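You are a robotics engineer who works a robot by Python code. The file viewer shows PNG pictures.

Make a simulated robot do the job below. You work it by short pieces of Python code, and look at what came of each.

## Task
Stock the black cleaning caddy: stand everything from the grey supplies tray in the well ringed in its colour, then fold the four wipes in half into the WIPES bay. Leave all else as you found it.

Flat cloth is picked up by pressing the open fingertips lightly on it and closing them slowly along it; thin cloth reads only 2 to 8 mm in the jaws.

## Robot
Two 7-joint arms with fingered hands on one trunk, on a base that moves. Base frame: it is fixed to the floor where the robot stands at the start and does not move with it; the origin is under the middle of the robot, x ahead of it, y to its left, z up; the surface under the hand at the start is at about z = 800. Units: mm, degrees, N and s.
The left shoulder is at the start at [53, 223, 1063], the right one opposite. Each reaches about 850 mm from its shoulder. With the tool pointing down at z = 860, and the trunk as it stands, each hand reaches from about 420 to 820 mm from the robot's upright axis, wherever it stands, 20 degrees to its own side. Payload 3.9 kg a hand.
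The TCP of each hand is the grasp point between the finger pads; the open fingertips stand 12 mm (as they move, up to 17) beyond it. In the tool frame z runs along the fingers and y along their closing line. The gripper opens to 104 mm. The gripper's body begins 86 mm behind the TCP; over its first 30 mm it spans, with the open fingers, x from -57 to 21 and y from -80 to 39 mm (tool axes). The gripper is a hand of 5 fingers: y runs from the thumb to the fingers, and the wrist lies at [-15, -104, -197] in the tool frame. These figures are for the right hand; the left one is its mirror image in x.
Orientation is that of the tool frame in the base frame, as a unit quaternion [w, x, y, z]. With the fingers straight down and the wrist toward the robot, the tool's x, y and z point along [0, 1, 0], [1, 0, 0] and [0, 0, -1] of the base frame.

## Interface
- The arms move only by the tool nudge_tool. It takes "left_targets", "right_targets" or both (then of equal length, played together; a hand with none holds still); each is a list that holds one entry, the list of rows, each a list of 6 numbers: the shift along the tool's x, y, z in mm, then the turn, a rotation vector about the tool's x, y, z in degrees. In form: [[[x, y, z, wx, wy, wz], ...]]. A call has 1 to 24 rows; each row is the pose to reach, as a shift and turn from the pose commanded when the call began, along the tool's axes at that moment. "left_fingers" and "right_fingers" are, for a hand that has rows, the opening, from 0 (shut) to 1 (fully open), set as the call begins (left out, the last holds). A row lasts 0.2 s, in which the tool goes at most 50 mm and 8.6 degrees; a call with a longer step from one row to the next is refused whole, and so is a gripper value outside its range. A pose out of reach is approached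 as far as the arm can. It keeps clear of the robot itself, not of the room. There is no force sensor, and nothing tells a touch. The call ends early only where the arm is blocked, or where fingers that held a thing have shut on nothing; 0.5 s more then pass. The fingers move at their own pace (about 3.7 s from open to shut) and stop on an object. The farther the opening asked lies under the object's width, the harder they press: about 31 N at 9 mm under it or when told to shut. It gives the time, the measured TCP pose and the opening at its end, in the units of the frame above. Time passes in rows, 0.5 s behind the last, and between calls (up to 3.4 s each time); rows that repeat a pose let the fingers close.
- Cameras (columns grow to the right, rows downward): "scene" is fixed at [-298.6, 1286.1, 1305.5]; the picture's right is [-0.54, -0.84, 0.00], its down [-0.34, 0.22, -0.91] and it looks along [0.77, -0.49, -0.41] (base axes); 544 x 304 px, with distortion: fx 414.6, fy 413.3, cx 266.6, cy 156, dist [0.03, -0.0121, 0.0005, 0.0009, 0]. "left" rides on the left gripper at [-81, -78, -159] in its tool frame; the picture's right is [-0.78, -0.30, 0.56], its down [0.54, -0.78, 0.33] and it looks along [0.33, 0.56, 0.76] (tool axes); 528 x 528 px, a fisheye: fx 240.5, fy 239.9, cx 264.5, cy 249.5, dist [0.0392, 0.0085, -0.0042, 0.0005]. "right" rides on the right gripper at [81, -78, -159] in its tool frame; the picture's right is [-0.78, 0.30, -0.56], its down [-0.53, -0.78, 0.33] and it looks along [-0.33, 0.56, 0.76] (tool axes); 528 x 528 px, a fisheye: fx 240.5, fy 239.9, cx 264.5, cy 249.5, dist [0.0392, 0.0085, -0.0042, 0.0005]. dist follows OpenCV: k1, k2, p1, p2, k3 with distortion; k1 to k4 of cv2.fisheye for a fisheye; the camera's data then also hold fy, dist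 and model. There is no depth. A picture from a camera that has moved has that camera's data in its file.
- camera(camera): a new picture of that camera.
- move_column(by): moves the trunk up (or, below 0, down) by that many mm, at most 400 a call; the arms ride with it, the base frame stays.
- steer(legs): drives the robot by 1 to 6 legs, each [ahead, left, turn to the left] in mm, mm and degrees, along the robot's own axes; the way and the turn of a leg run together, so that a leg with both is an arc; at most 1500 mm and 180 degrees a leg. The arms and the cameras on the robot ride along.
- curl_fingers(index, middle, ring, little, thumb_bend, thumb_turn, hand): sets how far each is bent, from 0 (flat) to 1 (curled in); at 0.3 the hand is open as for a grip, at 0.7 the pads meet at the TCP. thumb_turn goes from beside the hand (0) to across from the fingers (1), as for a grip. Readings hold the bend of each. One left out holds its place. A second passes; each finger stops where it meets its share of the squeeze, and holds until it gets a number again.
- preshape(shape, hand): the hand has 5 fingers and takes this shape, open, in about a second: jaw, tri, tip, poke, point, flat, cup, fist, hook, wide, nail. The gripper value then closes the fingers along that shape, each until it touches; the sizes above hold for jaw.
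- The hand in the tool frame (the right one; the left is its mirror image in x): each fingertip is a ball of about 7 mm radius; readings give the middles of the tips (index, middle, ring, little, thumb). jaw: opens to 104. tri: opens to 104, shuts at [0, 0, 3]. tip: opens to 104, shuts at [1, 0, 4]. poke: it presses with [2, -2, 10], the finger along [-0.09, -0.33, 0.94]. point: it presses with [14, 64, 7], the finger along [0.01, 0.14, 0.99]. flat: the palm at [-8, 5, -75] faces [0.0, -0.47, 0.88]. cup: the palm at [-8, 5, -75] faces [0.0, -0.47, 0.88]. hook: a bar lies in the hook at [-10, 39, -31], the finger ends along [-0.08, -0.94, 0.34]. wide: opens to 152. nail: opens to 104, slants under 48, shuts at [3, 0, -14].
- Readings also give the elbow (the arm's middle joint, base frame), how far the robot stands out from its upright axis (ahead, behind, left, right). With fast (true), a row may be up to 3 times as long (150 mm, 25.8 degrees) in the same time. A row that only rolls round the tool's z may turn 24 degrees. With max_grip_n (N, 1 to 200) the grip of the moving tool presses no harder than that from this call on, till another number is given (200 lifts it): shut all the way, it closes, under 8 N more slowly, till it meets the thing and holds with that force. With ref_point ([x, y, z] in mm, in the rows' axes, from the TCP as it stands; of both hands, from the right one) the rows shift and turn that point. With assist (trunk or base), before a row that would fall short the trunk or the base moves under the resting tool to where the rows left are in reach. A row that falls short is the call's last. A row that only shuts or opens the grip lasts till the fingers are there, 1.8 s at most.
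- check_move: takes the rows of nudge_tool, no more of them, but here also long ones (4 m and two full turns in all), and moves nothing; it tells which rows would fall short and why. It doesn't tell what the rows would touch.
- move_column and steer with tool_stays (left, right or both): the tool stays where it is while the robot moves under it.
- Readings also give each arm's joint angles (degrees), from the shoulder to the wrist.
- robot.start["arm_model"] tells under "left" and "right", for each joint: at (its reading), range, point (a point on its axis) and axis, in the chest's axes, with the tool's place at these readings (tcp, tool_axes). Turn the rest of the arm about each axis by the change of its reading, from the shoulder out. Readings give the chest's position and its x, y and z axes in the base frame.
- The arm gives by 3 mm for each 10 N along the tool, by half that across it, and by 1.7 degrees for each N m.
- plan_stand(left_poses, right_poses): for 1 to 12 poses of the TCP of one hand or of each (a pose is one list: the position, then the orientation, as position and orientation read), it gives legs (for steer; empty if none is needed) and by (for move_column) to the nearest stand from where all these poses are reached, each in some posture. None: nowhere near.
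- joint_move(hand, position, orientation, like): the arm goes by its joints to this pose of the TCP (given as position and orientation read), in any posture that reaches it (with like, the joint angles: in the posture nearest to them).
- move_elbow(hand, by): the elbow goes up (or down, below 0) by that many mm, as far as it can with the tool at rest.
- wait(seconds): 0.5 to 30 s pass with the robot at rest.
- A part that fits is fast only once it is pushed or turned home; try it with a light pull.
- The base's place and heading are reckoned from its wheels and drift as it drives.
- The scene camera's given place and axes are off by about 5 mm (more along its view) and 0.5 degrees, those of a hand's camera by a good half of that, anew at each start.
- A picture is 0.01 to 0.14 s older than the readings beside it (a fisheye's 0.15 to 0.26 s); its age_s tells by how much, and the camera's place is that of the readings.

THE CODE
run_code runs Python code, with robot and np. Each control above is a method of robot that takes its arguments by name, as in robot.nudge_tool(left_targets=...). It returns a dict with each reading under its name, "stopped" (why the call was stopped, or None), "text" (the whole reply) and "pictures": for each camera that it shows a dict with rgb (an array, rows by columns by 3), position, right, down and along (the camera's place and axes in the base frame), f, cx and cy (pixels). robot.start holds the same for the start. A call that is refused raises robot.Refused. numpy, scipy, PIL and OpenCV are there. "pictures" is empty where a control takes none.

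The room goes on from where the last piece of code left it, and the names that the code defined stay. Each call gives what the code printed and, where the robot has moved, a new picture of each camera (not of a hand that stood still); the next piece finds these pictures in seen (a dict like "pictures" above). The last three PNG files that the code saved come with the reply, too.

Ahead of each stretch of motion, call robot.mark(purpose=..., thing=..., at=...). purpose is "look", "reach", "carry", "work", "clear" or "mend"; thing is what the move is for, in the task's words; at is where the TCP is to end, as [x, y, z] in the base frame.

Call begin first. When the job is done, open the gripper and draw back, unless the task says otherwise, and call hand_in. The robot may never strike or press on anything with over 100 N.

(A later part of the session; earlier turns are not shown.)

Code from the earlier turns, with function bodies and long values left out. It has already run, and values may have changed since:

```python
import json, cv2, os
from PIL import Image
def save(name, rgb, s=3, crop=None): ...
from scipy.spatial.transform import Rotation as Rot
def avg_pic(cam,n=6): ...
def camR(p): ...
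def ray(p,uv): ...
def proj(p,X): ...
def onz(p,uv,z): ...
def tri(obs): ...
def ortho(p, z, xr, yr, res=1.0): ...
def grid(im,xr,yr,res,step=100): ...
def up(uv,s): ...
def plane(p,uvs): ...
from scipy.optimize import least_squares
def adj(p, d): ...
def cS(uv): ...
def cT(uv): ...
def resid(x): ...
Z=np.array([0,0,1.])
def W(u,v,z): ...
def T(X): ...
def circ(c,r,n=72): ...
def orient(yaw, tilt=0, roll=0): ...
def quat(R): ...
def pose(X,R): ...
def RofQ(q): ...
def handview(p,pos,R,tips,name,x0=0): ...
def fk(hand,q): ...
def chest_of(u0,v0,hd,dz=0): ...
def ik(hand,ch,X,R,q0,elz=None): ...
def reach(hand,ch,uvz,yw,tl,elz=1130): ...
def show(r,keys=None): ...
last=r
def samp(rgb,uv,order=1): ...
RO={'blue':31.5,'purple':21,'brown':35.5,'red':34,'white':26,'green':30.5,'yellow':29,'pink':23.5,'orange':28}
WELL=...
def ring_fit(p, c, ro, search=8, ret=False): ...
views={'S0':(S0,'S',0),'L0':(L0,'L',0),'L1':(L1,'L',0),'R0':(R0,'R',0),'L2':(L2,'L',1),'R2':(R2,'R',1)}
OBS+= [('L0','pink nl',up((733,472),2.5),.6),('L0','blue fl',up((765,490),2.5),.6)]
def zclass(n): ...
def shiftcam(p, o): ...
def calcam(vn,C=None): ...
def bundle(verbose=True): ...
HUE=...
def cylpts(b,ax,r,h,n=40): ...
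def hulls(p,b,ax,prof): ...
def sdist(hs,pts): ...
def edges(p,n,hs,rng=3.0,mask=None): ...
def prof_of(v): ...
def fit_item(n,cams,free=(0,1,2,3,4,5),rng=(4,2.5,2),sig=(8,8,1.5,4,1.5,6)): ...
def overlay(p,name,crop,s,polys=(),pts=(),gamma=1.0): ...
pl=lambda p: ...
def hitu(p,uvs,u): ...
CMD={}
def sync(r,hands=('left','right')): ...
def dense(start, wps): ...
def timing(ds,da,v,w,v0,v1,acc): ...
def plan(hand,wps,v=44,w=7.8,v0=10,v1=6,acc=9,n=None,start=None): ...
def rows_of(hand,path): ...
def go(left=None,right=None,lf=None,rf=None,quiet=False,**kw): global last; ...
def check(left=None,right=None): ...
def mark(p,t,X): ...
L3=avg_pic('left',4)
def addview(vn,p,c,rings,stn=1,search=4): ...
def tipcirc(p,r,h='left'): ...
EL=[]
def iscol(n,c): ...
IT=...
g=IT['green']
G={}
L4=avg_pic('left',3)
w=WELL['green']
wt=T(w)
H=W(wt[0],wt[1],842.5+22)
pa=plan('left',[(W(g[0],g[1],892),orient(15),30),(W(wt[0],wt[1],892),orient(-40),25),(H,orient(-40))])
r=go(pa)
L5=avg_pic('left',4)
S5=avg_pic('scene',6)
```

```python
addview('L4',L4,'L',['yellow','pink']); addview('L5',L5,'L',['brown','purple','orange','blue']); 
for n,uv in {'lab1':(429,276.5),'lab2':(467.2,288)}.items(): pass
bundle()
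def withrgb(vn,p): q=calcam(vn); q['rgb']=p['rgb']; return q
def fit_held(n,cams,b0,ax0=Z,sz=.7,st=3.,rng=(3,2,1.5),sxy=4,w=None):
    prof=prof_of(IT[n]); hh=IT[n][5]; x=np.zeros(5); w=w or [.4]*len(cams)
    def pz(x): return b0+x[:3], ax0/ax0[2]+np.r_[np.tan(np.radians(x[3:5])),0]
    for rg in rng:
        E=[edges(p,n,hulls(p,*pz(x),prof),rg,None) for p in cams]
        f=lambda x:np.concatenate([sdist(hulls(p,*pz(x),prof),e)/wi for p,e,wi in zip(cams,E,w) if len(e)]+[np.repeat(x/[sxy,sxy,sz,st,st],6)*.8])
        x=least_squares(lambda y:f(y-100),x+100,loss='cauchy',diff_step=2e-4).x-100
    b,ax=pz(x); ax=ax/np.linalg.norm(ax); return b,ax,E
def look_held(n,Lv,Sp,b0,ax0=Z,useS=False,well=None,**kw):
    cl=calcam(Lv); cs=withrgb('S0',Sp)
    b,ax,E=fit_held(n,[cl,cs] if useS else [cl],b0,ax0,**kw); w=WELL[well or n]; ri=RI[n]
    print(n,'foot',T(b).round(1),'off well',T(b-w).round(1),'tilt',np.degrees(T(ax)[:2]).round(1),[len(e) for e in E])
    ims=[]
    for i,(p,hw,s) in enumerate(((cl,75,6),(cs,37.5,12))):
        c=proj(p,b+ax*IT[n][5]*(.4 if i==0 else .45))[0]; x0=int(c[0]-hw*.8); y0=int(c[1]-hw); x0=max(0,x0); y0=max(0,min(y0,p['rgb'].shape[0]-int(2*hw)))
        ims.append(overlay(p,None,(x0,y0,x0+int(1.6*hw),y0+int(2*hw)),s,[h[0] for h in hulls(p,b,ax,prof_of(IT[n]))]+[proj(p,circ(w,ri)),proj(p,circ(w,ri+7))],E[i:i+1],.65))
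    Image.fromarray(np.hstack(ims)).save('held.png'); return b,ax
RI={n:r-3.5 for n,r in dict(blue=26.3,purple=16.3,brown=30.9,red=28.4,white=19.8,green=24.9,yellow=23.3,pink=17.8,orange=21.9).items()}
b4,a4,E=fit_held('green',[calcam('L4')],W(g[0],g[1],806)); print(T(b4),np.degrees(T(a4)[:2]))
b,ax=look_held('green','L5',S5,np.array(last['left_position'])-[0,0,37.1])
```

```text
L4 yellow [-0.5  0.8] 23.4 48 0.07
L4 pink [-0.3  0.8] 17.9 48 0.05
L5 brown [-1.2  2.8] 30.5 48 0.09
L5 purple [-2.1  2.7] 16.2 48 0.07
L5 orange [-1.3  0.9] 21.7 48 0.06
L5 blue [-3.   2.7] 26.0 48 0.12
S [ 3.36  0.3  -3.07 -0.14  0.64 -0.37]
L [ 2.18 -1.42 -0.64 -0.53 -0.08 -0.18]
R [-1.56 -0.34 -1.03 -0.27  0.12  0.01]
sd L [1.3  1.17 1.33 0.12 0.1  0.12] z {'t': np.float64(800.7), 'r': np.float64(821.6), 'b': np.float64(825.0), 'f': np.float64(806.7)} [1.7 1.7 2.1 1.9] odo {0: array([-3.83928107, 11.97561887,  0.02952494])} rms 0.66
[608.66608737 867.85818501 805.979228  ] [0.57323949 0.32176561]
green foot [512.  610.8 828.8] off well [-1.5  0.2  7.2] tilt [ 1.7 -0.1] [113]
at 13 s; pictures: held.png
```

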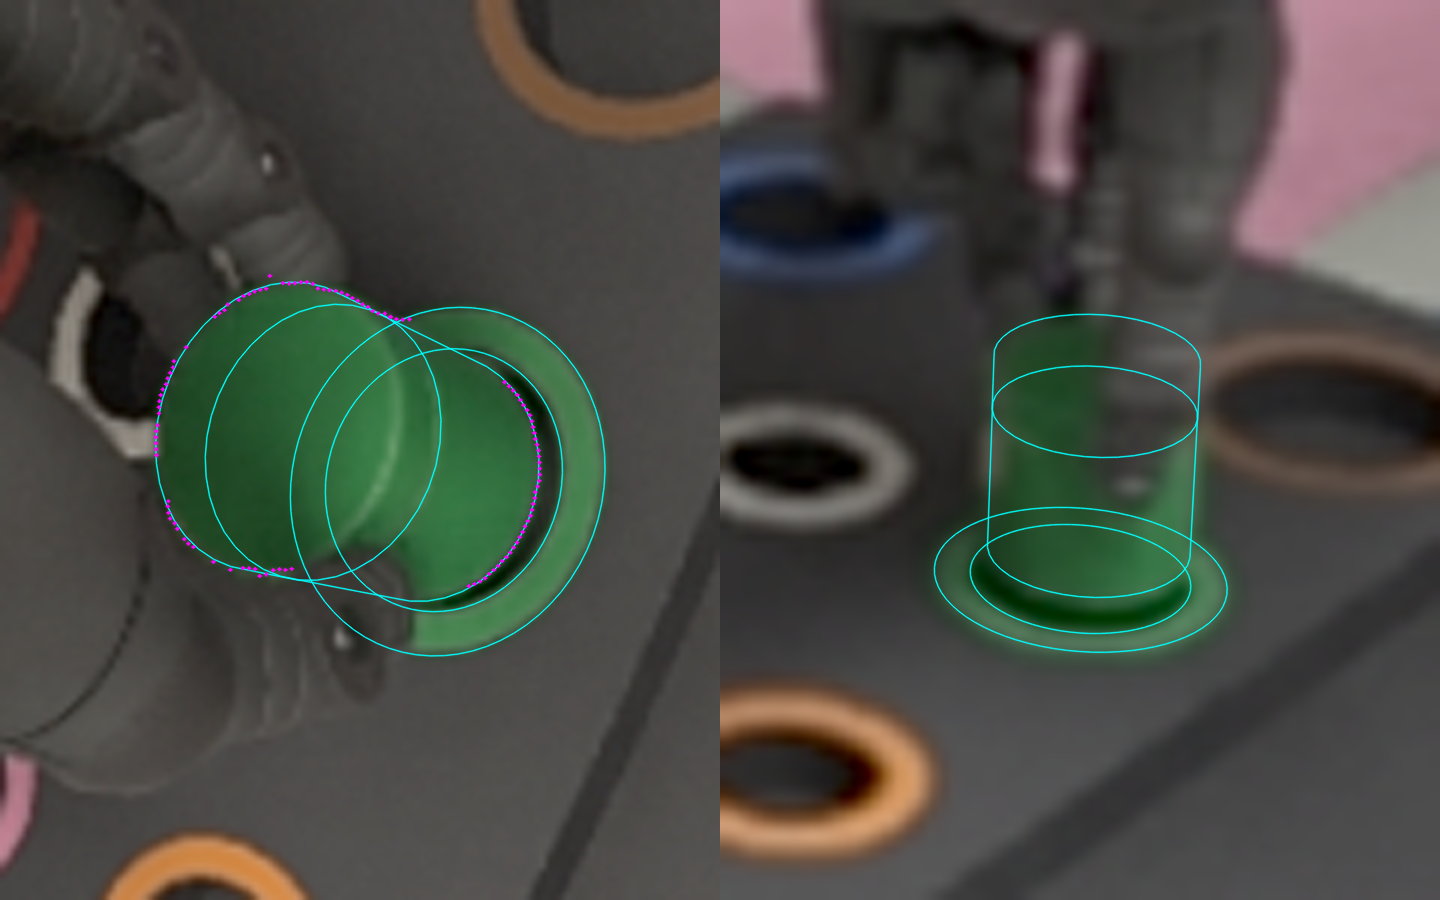

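```python
cl=calcam('L5'); wb=WELL['brown']
overlay(cl,'dep.png',(290,178,370,252),14,[proj(cl,circ([wb[0],wb[1],z],27)) for z in (821.6,806,802)],[],.45)
X=CMD['left'][0]+W(1.3,-.2,0)
r=go(plan('left',[(X+[0,0,-3],orient(-40),2),(X+[0,0,-21.5],orient(-40))],v=9,v0=5,v1=4))
L6=avg_pic('left',3); S6=avg_pic('scene',3); views['L6']=(L6,'L',1)
b,ax=look_held('green','L6',S6,b+W(1.3,-.2,-21.5),ax)
```

```text
left rows 3 t 14.4 at [513.9 610.3 844.8] err [-0.4  0.9  1.8] [-0.18  0.18  0.2 ] open 32.4 elbow [ 385.  540. 1301.] q [147.5, 0.2, 136.7, 133.2, 105.1, 55.9, 33.3]
green foot [509.5 611.2 809.7] off well [ -4.1   0.6 -11.9] tilt [6.9 0.3] [98]
at 14 s; pictures: scene, left, dep.png, held.png
```

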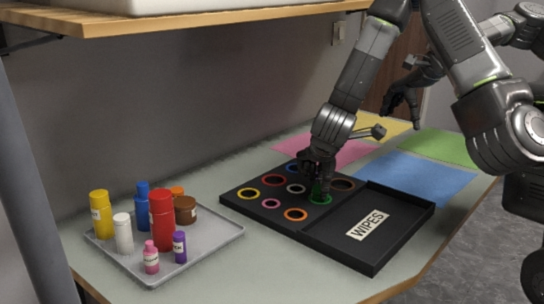

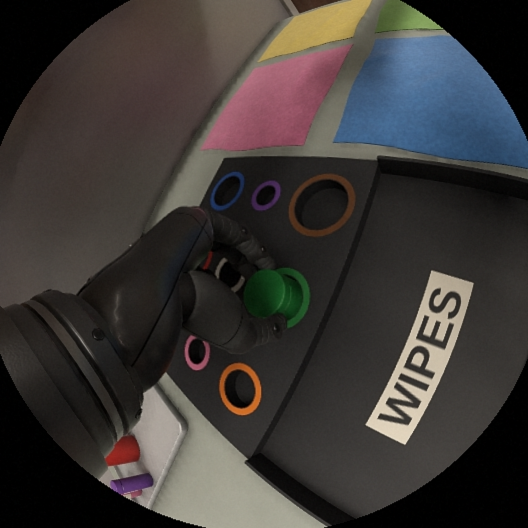

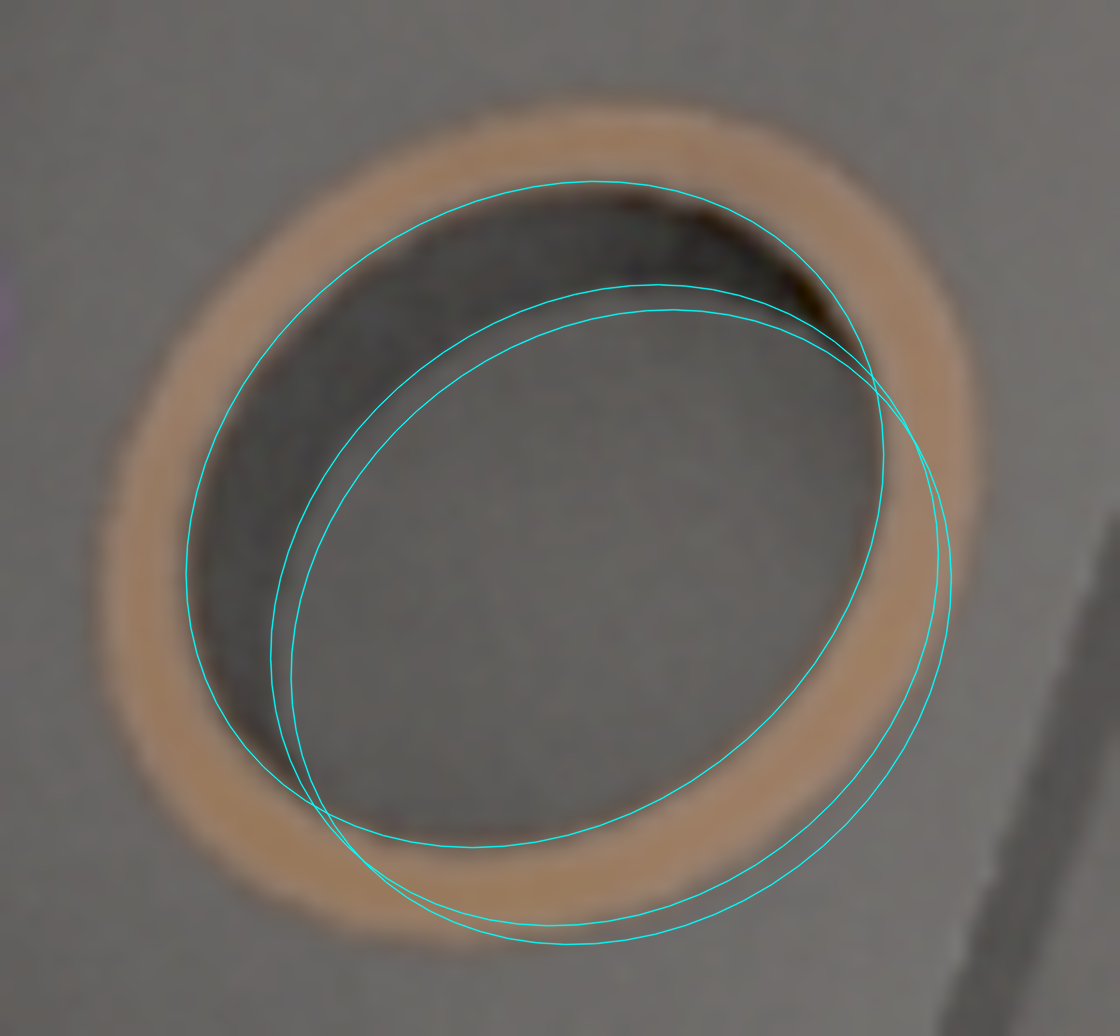

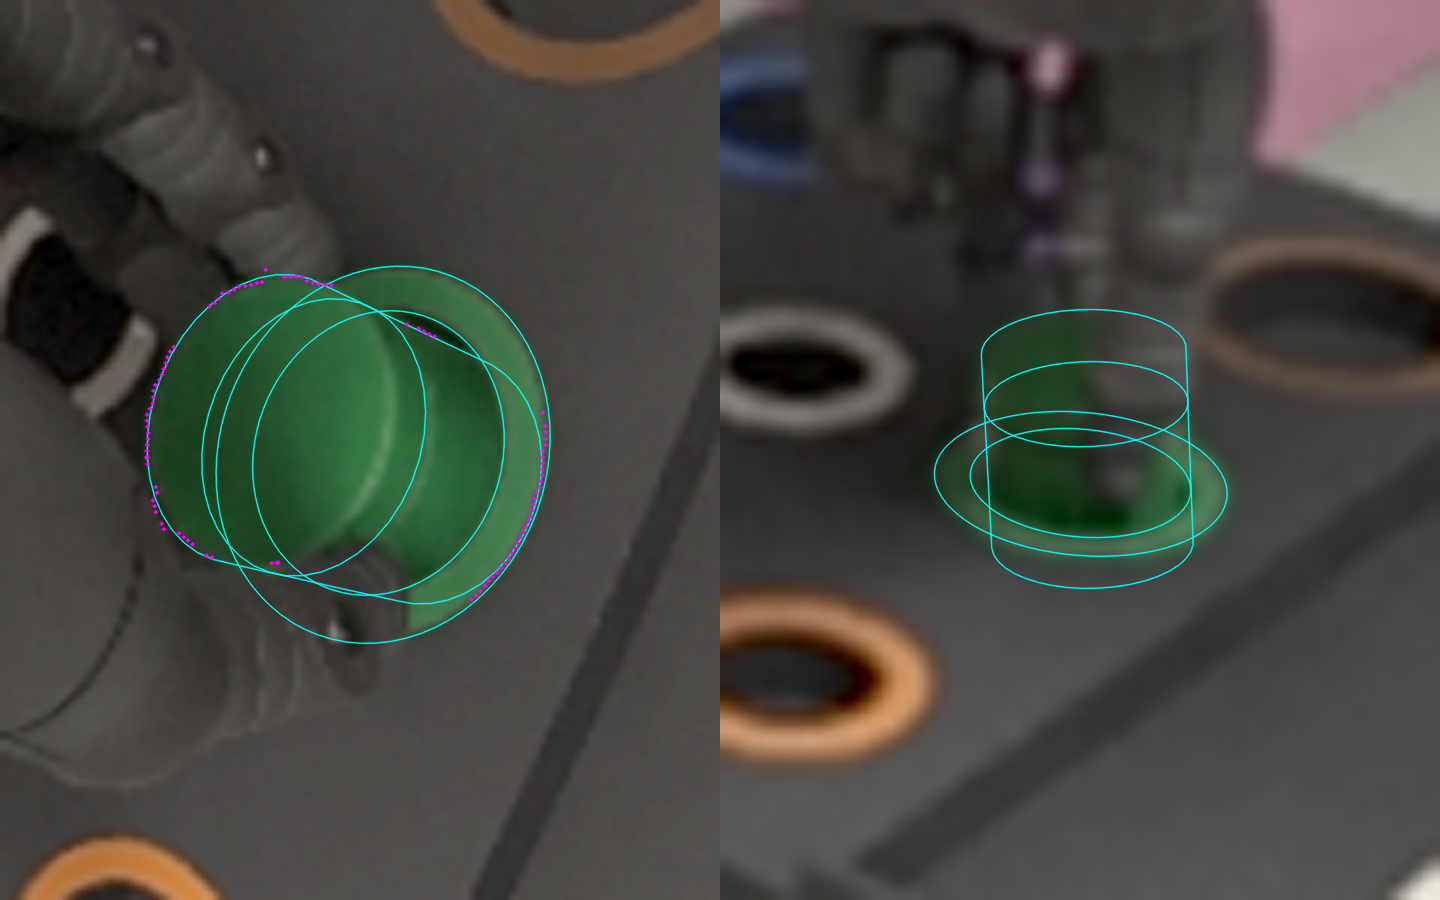

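```python
for n in ('brown','orange','blue','yellow'):
    v,c,E=fit_item(n,[calcam(k) for k in('S0','L3','L4')],sig=(8,8,.6,2,.6,6)); print(n,v.round(1),c)
IT['brown'][2:5]=[25.3,35,25.5]
n='brown'; g=IT[n]; G[n]=W(g[0],g[1],847.5)
p0,R0_=CMD['left']
mark('reach','brown jar',G[n])
pa=[CMD['left']]+plan('left',[(p0+[0,0,52],R0_,25),(W(g[0],g[1],897),orient(15),28),(G[n],orient(15))]); check(pa)
r=go(pa,lf=65/102)
L7=avg_pic('left',3); views['L7']=(L7,'L',1)
b,ax,E=fit_held(n,[calcam('L7')],W(g[0],g[1],806),st=.3); print('in tool',RofQ(r['left_orientation']).inv().apply(b-r['left_position']).round(1))
overlay(calcam('L7'),'fl.png',(150,150,380,370),5,[h[0] for h in hulls(calcam('L7'),b,ax,prof_of(IT[n]))]+tipcirc(calcam('L7'),last),E,.6);
```

```text
brown [691.5 865.5  23.7  44.1  25.7  46.9] [81, 67, 87]
orange [759.7 836.5  16.6  27.8  16.5  37.5] [34, 109, 129]
blue [730.2 937.2  20.9  73.6  11.6 102.8] [83, 65, 121]
yellow [ 766.9 1012.7   18.3   70.2   17.1   97.7] [118, 56, 82]
check: every row is in reach
left fingertips at the last pose, as now bent (base frame): [[461.0, 1022.0, 844.0], [452.0, 1037.0, 844.0], [421.0, 1037.0, 913.0], [414.0, 1047.0, 918.0], [415.0, 1005.0, 845.0]]
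left rows 14 t 18.7 at [691.4 866.5 848. ] err [-0.1  1.   0.5] [-0.24  0.08 -0.05] open 67.5 elbow [ 456.  638. 1218.] q [131.6, 20.7, 123.8, 86.9, 95.7, 36.6, 97.1]
in tool [ 0.   2.1 44.1]
at 19 s; pictures: scene, left, fl.png
```

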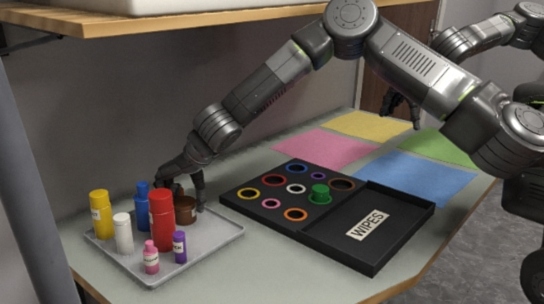

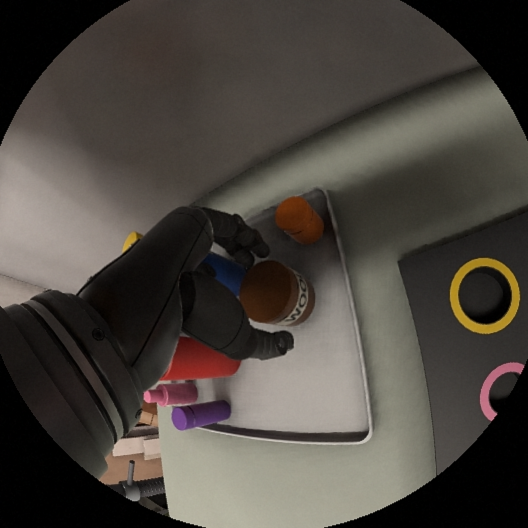

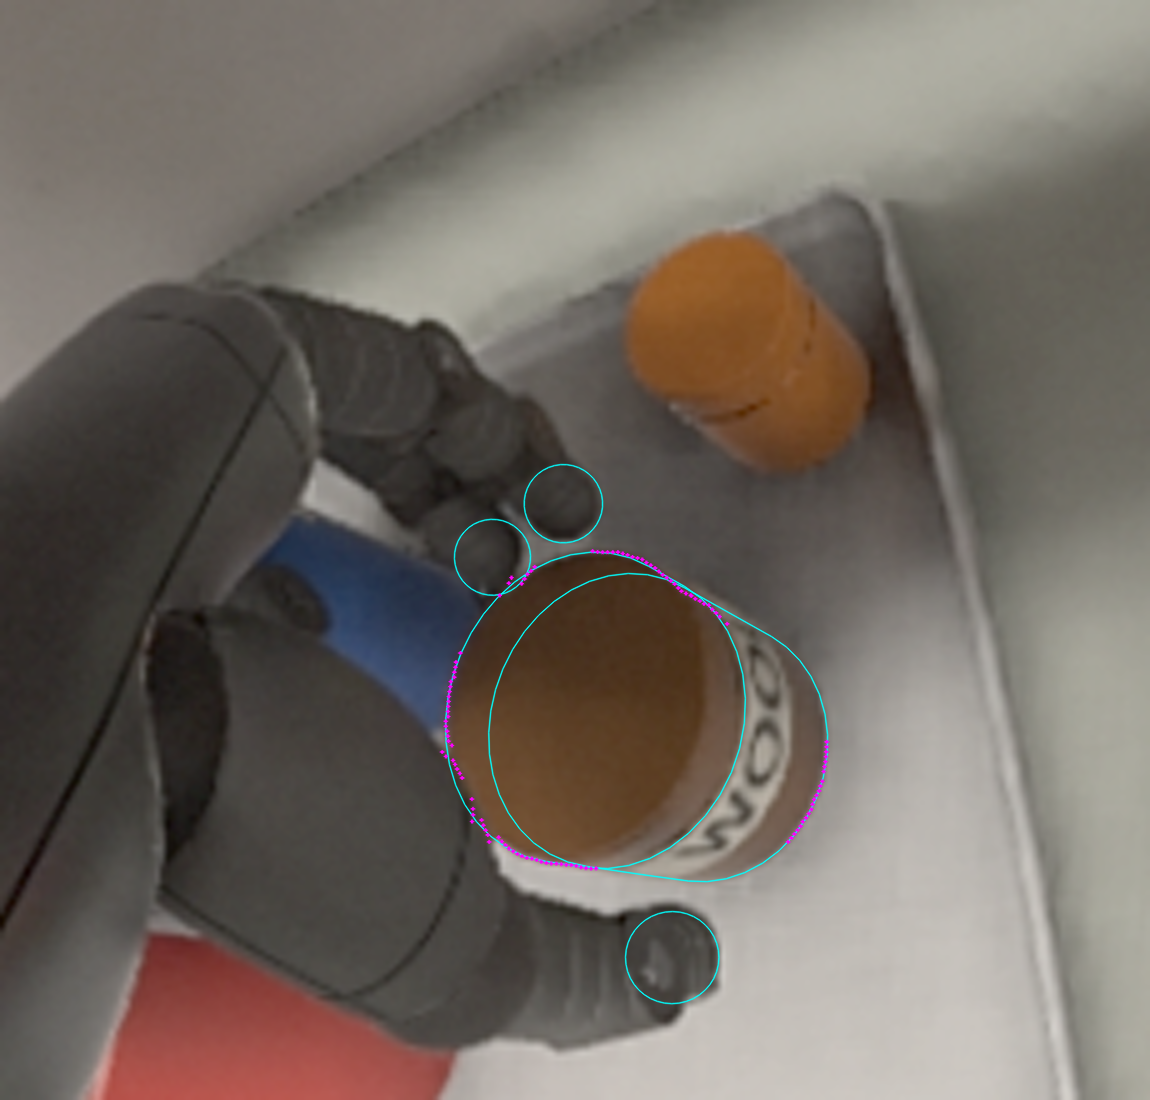

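```python
addview('L7',L7,'L',['yellow']); 
wt=T(WELL[n]); H=W(wt[0],wt[1],847.5+22)
mark('carry','brown jar',W(wt[0],wt[1],849))
p0,R0_=CMD['left']
pa=[CMD['left']]+plan('left',[(p0+[0,0,58],R0_,30),(W(wt[0],wt[1],905),orient(-60),28),(H,orient(-60))]); check(pa)
r=go(pa,lf=0,max_grip_n=12); show(r,['left_f'])
L8=avg_pic('left',4); S8=avg_pic('scene',6); addview('L8',L8,'L',['purple','blue','orange'])
b,ax=look_held(n,'L8',S8,np.array(last['left_position'])-[0,0,42])
```

```text
L7 yellow [-0.3  0.2] 23.4 48 0.06
check: every row is in reach
left fingertips at the last pose, as now bent (base frame): [[382.0, 600.0, 866.0], [395.0, 613.0, 866.0], [372.0, 657.0, 926.0], [379.0, 666.0, 932.0], [331.0, 663.0, 867.0]]
left rows 16 t 23.5 at [514.8 516.8 870.5] err [-0.2  0.8  1. ] [-0.11 -0.01  0.24] open 42.4 elbow [ 346.  486. 1312.] q [151.6, -10.6, 146.7, 129.5, 95.9, 57.2, 38.9]
left_fingertips [[-8.7, 27.6, 4.8], [9.7, 26.4, 4.2], [24.8, -4.8, -65.0], [37.3, -5.9, -71.3], [0.3, -32.5, 2.9]]
L8 purple none
L8 blue none
L8 orange [0.2 1.3] 22.1 48 0.07
brown foot [514.5 518.  827.8] off well [-0.6  2.1  6.2] tilt [-1.7 -0.2] [109]
at 23 s; pictures: scene, left, held.png
```

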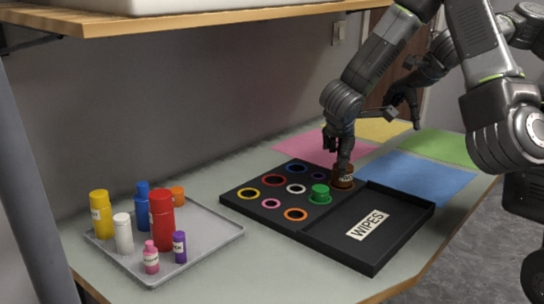

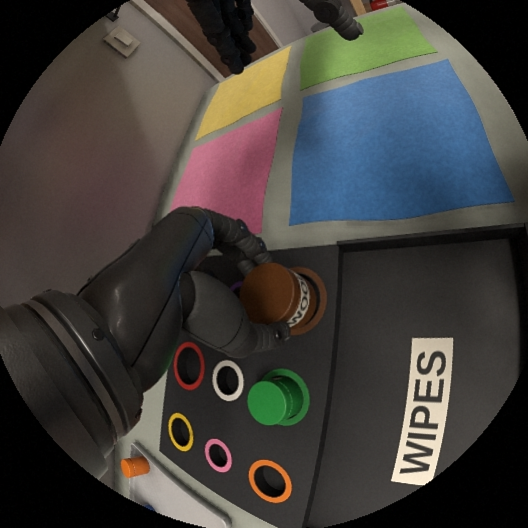

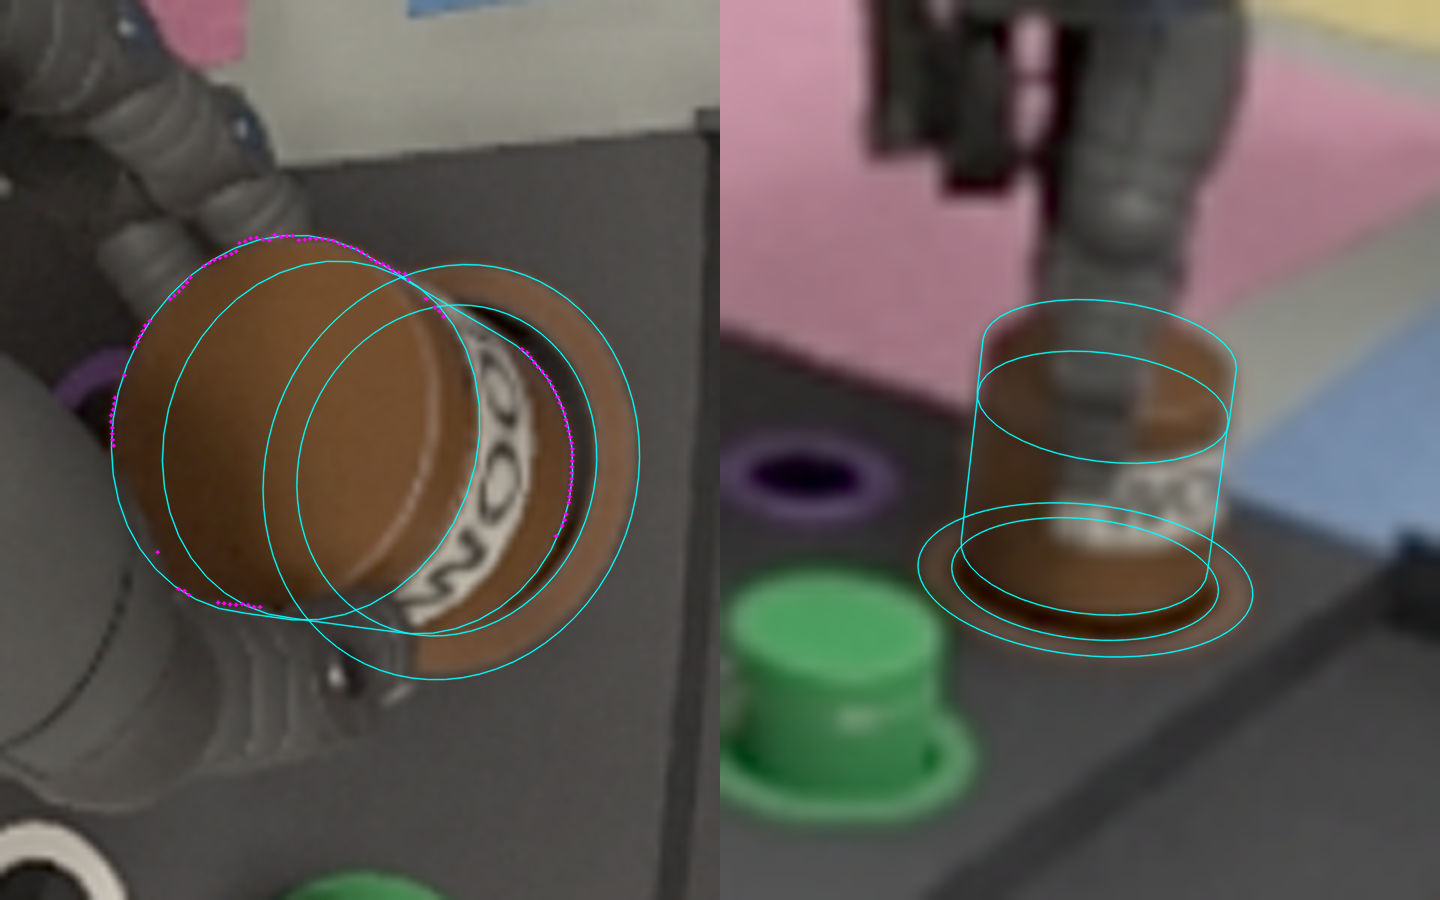

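```python
addview('L8',L8,'L',['red','white','yellow','pink']); bundle()
b,ax=look_held(n,'L8',S8,np.array(last['left_position'])-[0,0,42])
print(T(WELL[n]))
```

```text
L8 red [1.5 0.1] 28.6 48 0.09
L8 white [1. 0.] 20.0 48 0.1
L8 yellow [1.2 1.3] 23.6 48 0.1
L8 pink [0.7 1.4] 18.1 48 0.08
S [ 4.03  1.05 -3.24 -0.1   0.61 -0.41]
L [ 1.98 -0.58 -0.5  -0.46 -0.04 -0.26]
R [-1.76 -0.32 -1.53 -0.25  0.17  0.01]
sd L [1.16 1.02 1.28 0.1  0.09 0.11] z {'t': np.float64(801.2), 'r': np.float64(821.9), 'b': np.float64(825.0), 'f': np.float64(806.9)} [1.7 1.7 2.2 1.9] odo {0: array([-3.65535405e+00,  1.21581326e+01,  2.81328412e-03])} rms 0.66
brown foot [514.8 518.4 826.2] off well [-0.1  2.3  4.2] tilt [-0.4 -0.8] [110]
[514.90845895 516.12160684 821.93455527]
at 23 s; pictures: held.png
```

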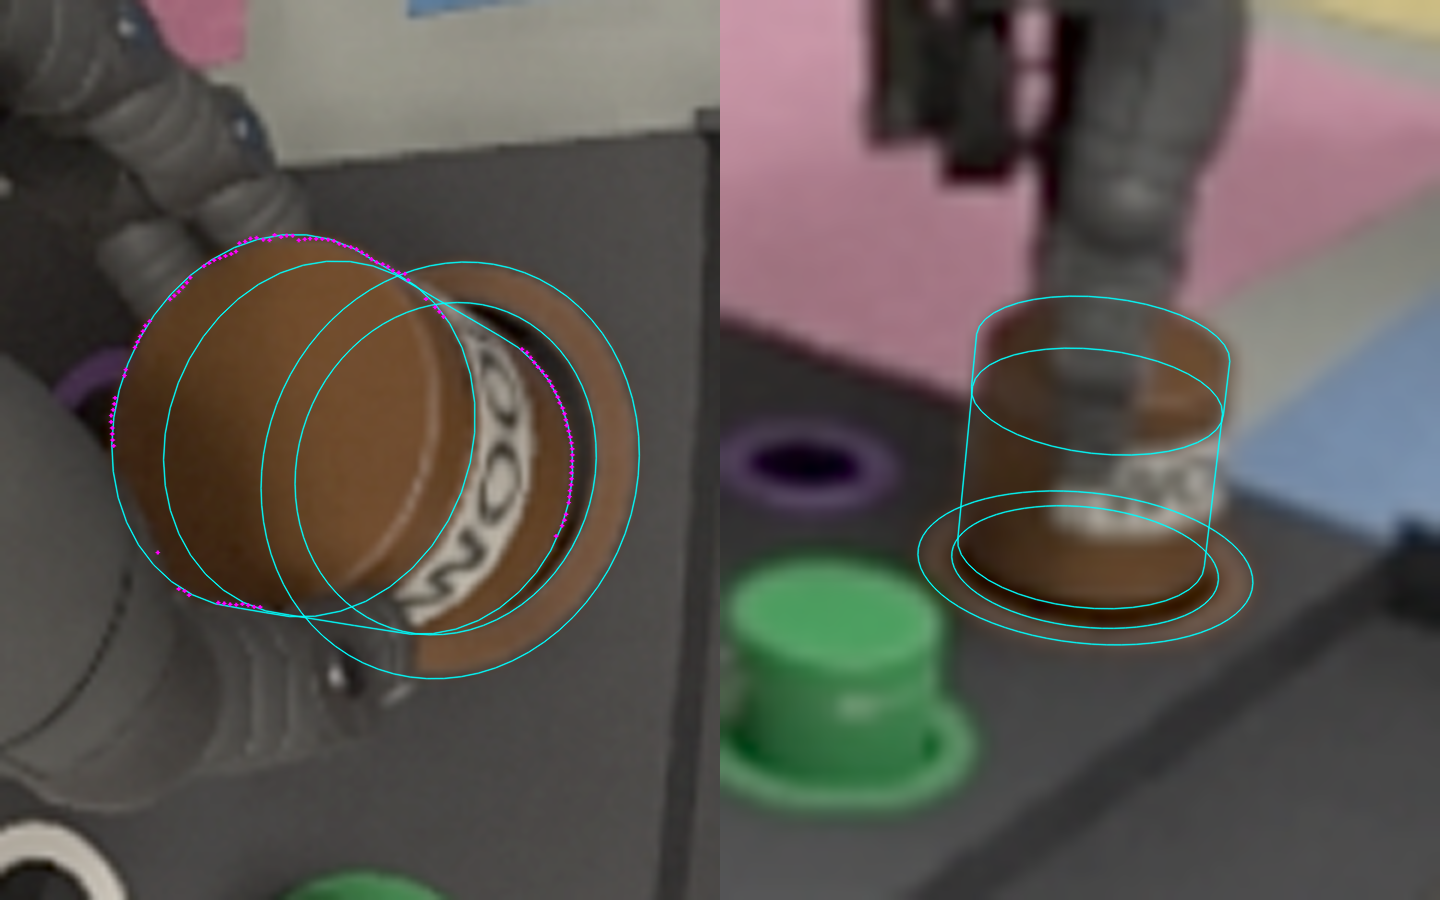

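```python
def insert(du,dv,dz,R=None,first=2.0):
    p0,R0_=CMD['left']; R=R or R0_; X=p0+W(du,dv,0)
    pa=[(X+[0,0,-first],R)]+plan('left',[(X+[0,0,dz],R)],v=10,v0=4,v1=4,start=(X+[0,0,-first],R))
    return go(pa)
r=insert(1.0,-2.0,-21); show(r,['left_f'])
L9=avg_pic('left',2); save('l9.png',np.clip(255*(L9['rgb']/255.)**.6,0,255).astype(np.uint8),6,(200,220,350,360))
```

```text
left rows 4 t 24.7 at [516.1 515.  849.3] err [0.  1.  0.8] [-0.13  0.1   0.24] open 42.4 elbow [ 362.  476. 1294.] q [147.1, -11.1, 146.7, 129.2, 100.4, 58.9, 35.5]
left_fingertips [[-8.7, 27.6, 4.8], [9.7, 26.4, 4.2], [24.8, -4.8, -65.0], [37.3, -5.9, -71.3], [0.3, -32.5, 2.9]]
at 25 s; pictures: scene, left, l9.png
```

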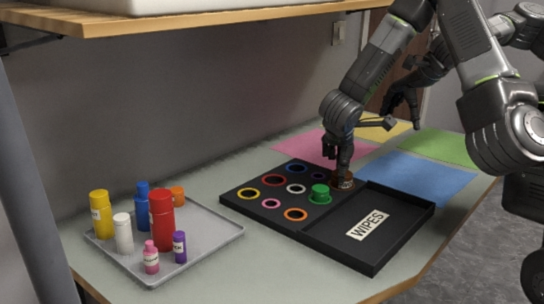

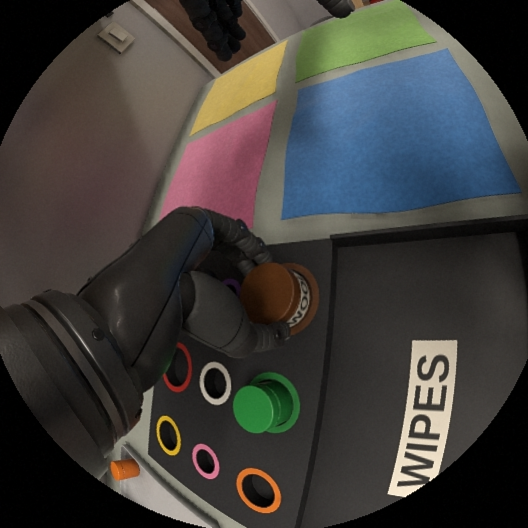

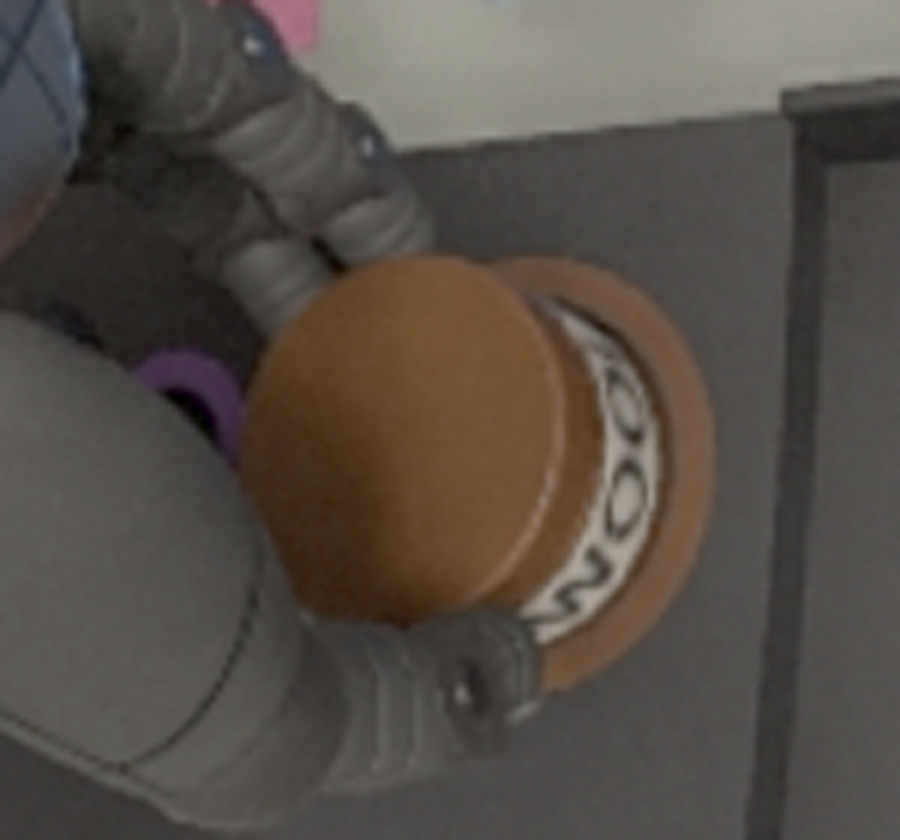

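```python
CMD['left']=(CMD['left'][0]+W(-.1,.9,.7),CMD['left'][1])
for k in ('orange','pink','purple','red'):
    v,c,E=fit_item(k,[calcam(q) for q in('S0','L3','L4','L7')],sig=(8,8,.6,2,.6,6)); print(k,v.round(1),c)
n='orange'; g=IT[n]; G[n]=W(g[0],g[1],839.5)
p0,R0_=CMD['left']
mark('reach','orange jar',G[n])
pa=[CMD['left']]+plan('left',[(p0+[0,0,45],R0_,22),(W(g[0],g[1],885),orient(10),28),(G[n],orient(10))]); check(pa)
r=go(pa,lf=57/102)
def pre(n,vn,rings=()):
    p=avg_pic('left',3); addview(vn,p,'L',rings); g=IT[n]; c=calcam(vn)
    b,ax,E=fit_held(n,[c],W(g[0],g[1],806),st=.3); print('in tool',RofQ(last['left_orientation']).inv().apply(b-last['left_position']).round(1),[len(e) for e in E])
    overlay(c,'fl.png',(150,150,400,400),4,[h[0] for h in hulls(c,b,ax,prof_of(IT[n]))]+tipcirc(c,last),E,.6); return b
pre(n,'L10');
```

```text
orange [759.3 836.8  16.6  27.8  16.7  37.3] [33, 107, 129, 44]
pink [ 601.7 1012.3   12.4   44.1    7.2   61. ] [66, 11, 0, 79]
purple [585.9 960.1  11.3  48.9  11.2  58.7] [65, 13, 29, 89]
red [646.  951.9  22.7  85.   21.6 117.3] [134, 72, 75, 92]
check: every row is in reach
left fingertips at the last pose, as now bent (base frame): [[540.0, 1011.0, 836.0], [532.0, 1027.0, 836.0], [496.0, 1028.0, 905.0], [490.0, 1038.0, 911.0], [481.0, 993.0, 837.0]]
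left rows 16 t 29.6 at [759.4 837.1 839. ] err [ 0.1  0.3 -0.5] [-0.08  0.08  0.02] open 58.9 elbow [ 472.  634. 1182.] q [124.4, 21.3, 127.5, 71.6, 87.2, 37.0, 110.2]
in tool [-1.   0.2 32.9] [116]
at 30 s; pictures: scene, left, fl.png
```

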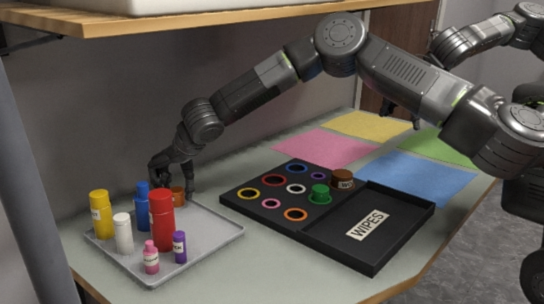

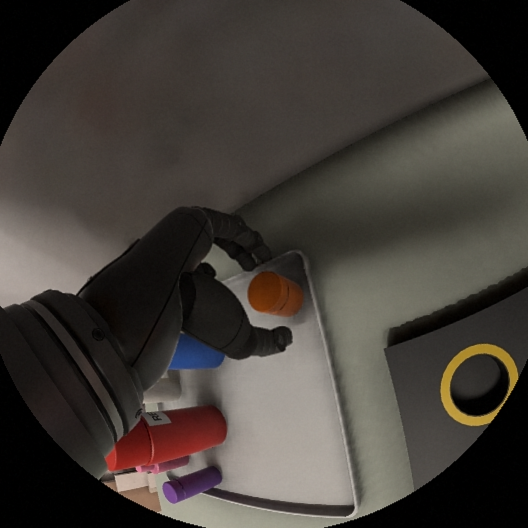

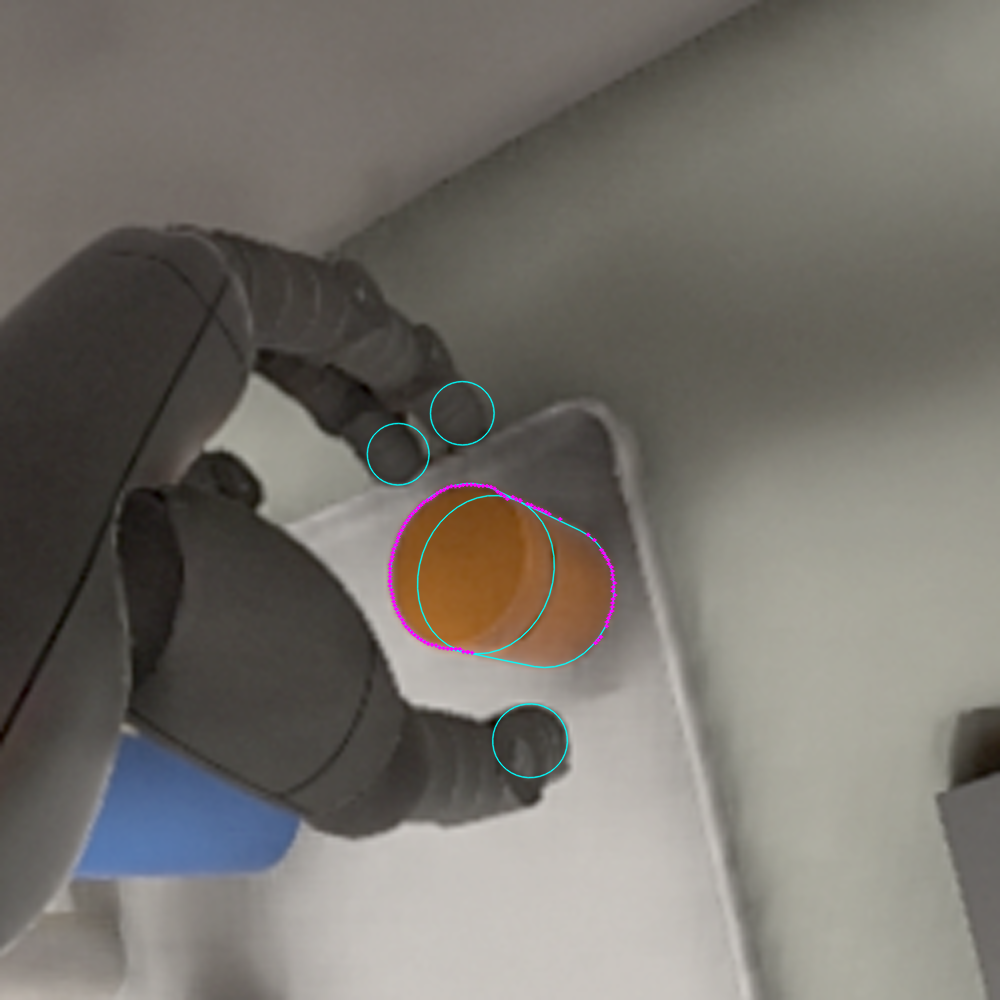

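```python
def hover(n,zg,R,off=(0,-1.5),lift=22):
    w=WELL[n]; X=np.array([w[0],w[1],zg+lift])-R.apply([off[0],off[1],0])*[1,1,0]; return X
Rw=orient(-20); H=hover(n,839.5,Rw)
mark('carry','orange jar',H-[0,0,21])
p0,R0_=CMD['left']
pa=[CMD['left']]+plan('left',[(p0+[0,0,45],R0_,28),(H+[0,0,23],Rw,22),(H,Rw)]); check(pa)
r=go(pa,lf=0,max_grip_n=10); show(r,['left_f'])
L11=avg_pic('left',4); S11=avg_pic('scene',6); addview('L11',L11,'L',['purple','blue','white']); bundle(False)
b,ax=look_held(n,'L11',S11,np.array(last['left_position'])-[0,0,33],sz=.3)
```

```text
check: every row is in reach
left fingertips at the last pose, as now bent (base frame): [[344.0, 804.0, 858.0], [345.0, 822.0, 857.0], [303.0, 841.0, 916.0], [303.0, 852.0, 922.0], [272.0, 819.0, 858.0]]
left rows 12 t 34.0 at [512.  705.1 861.9] err [-1.2 -0.1  0.4] [-0.25 -0.26 -0.08] open 24.8 elbow [ 372.  605. 1320.] q [153.9, 9.8, 126.0, 132.7, 104.4, 49.5, 38.3]
left_fingertips [[-8.3, 19.4, 3.7], [9.6, 16.6, 4.0], [24.5, -5.7, -65.9], [36.8, -6.7, -71.1], [0.1, -23.2, 2.6]]
L11 purple [-0.1  0.4] 16.4 48 0.06
L11 blue [-0.   0.5] 26.4 48 0.09
L11 white [-0.2  0.5] 19.9 48 0.07
orange foot [510.  704.6 829. ] off well [-1.7 -1.1  7.1] tilt [0.4 0. ] [106]
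at 34 s; pictures: scene, left, held.png
```

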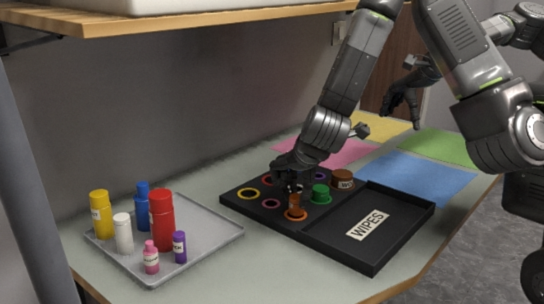

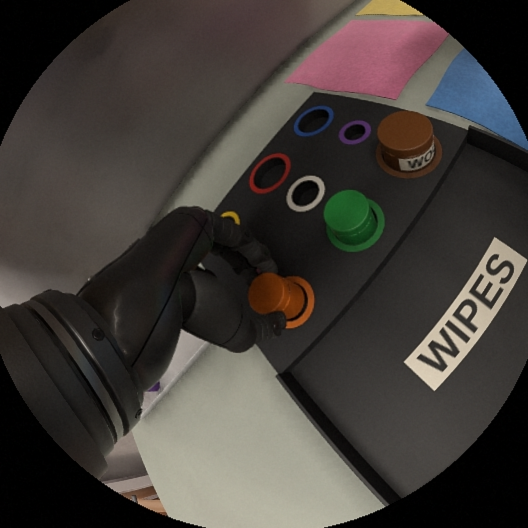

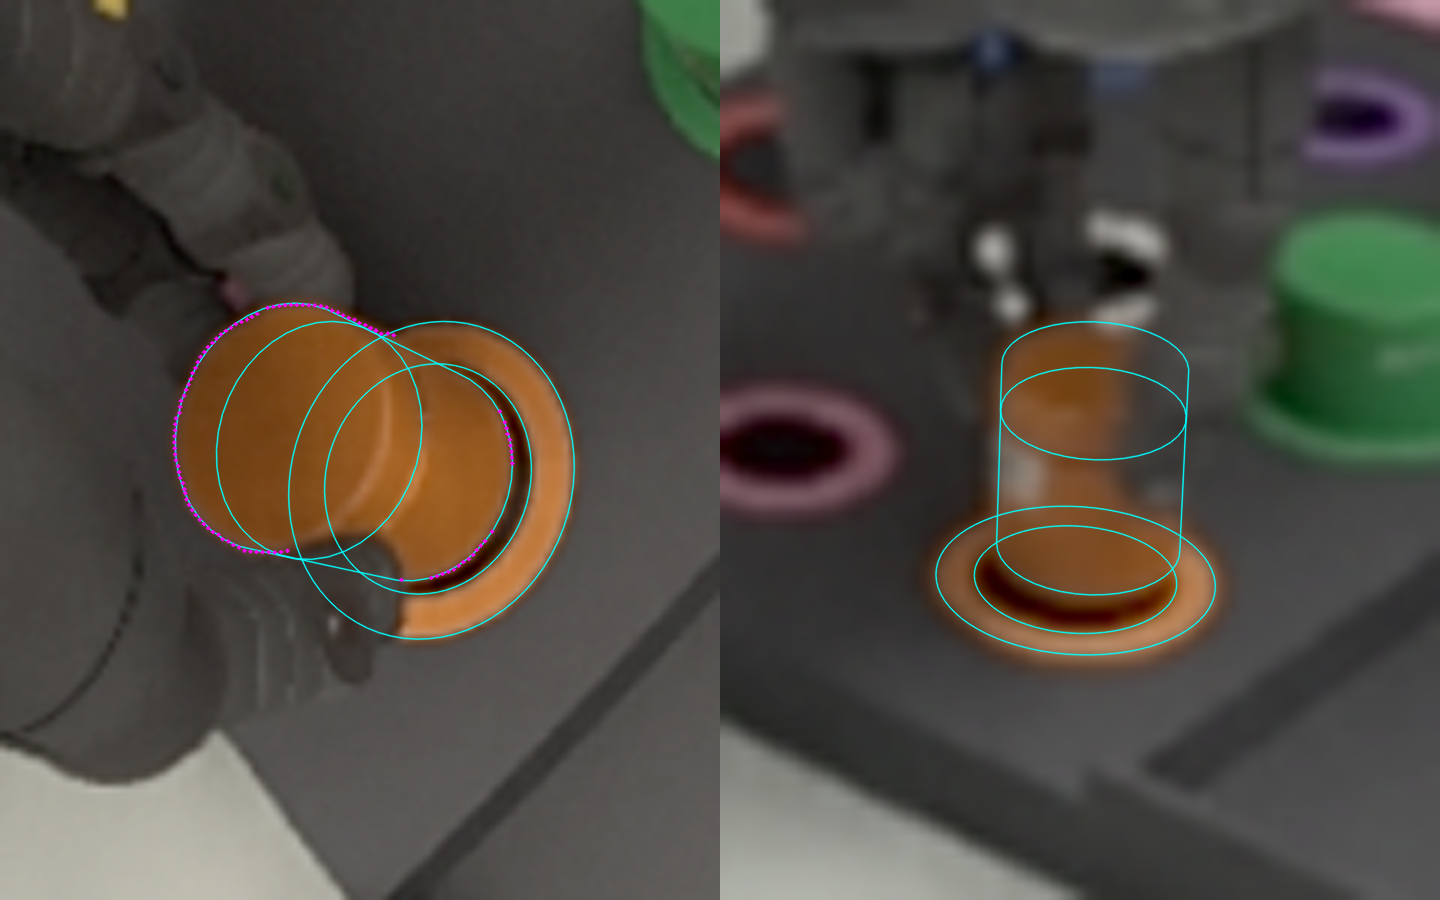

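```python
r=insert(1.5,1.0,-21.5)
def hand_spheres(w):
    h=w/2+7; ch=[[(-8.5,h,3.5,7.5),(-8.5,h+9-w/18,-11,8),(-8.5,33+w/4.6,-33,9.5),(-8,20,-72,13)],
     [(9,h,4,7.5),(9,h+10-w/18,-10,8),(9,36+w/4.4,-32,9.5),(10,22,-75,13)],
     [(28,20,-75,12),(27,32,-31,9.5),(26,8,-36,9),(25,-6,-60,7)],[(46,14,-80,12),(43,22,-44,9),(40,3,-48,8)],
     [(0,-h,3,8),(0,-h-8+w/15,-14,10),(0,-w/3-28,-50,14),(0,-42,-90,22)],[(12,-10,-103,30),(15,-65,-140,45),(15,-104,-197,58)],[(-30,-70,-140,15),(-81,-78,-165,28)]]
    return np.vstack([np.linspace(a,b,5) for c in ch for a,b in zip(c[:-1],c[1:])])
POS={k:W(IT[k][0],IT[k][1],806) for k in IT}
def placed(k): POS[k]=np.array([*WELL[k][:2],807.])
for k in('green','brown','orange'): placed(k)
def clear(path,w,skip=(),held=None,start=None):
    # held: (name, foot in the tool frame)
    S=hand_spheres(w); out={}; pts=[start or CMD['left']]+list(path)
    for (pa_,Ra),(pb,Rb) in zip(pts[:-1],pts[1:]):
        for f in(.25,.5,.75,1):
            p=pa_+(pb-pa_)*f; R=Ra*Rot.from_rotvec((Ra.inv()*Rb).as_rotvec()*f); C=p+R.apply(S[:,:3])
            for k,b in POS.items():
                if k in skip or (held and k==held[0]): continue
                for rr,h0,h1 in prof_of(IT[k]):
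                    dh=np.linalg.norm(C[:,:2]-b[:2],axis=1)-rr; dz=C[:,2]-b[2]-h1
                    d=(np.hypot(np.maximum(dh,0),np.maximum(dz,0))-S[:,3]).min(); out[k]=min(out.get(k,999),d)
                    if held:
                        ft=p+R.apply(held[1]); d=max(np.linalg.norm(ft[:2]-b[:2])-rr-IT[held[0]][2],ft[2]-b[2]-h1); out['held-'+k]=min(out.get('held-'+k,999),d)
            Ct=T(C); out['shelf']=min(out.get('shelf',999),(np.hypot(np.maximum(540-Ct[:,0],0),np.maximum(1230-Ct[:,2],0))-S[:,3]).min())
    print('clearance',{k:round(v) for k,v in sorted(out.items(),key=lambda a:a[1]) if v<40})
for k in ('pink','purple','red','white'):
    v,c,E=fit_item(k,[calcam(q) for q in(('S0','L3','L7','L10') if k!='white' else ('S0',))],sig=(8,8,.6,2,.6,6)); print(k,v.round(1),c); POS[k]=W(v[0],v[1],806)
n='pink'; g=IT[n]; G[n]=W(g[0],g[1],845.5); p0,R0_=CMD['left']
pa=[CMD['left']]+plan('left',[(p0+[0,0,45],R0_,25),(W(g[0]-8,g[1],950),orient(5),45),(W(g[0],g[1],885),orient(5),10),(G[n],orient(5))]); check(pa); clear(pa,46,skip=('pink','orange')); print(len(pa))
L9=avg_pic('left',2); save('l9.png',np.clip(255*(L9['rgb']/255.)**.6,0,255).astype(np.uint8),6,(200,220,350,360))
```

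```text
left rows 4 t 35.1 at [514.5 706.5 840.8] err [-0.2  0.3  0.8] [-0.25 -0.26 -0.08] open 24.3 elbow [ 390.  613. 1305.] q [150.4, 12.3, 127.8, 132.0, 108.7, 50.5, 34.2]
pink [ 601.9 1012.2   12.4   43.9    7.1   61.2] [66, 12, 82, 52]
purple [586.3 959.9  11.3  48.9  11.3  59. ] [65, 12, 89, 84]
red [646.2 951.9  22.9  85.3  21.6 116.9] [131, 72, 92, 201]
white [ 691.2 1011.8   15.3   65.2   15.1   75.4] [89]
check: every row is in reach
left fingertips at the last pose, as now bent (base frame): [[334.0, 1133.0, 841.0], [326.0, 1149.0, 841.0], [300.0, 1157.0, 911.0], [295.0, 1168.0, 916.0], [291.0, 1126.0, 842.0]]
clearance {'red': 11, 'white': 21, 'purple': 31}
15
at 35 s; pictures: scene, left, l9.png
```

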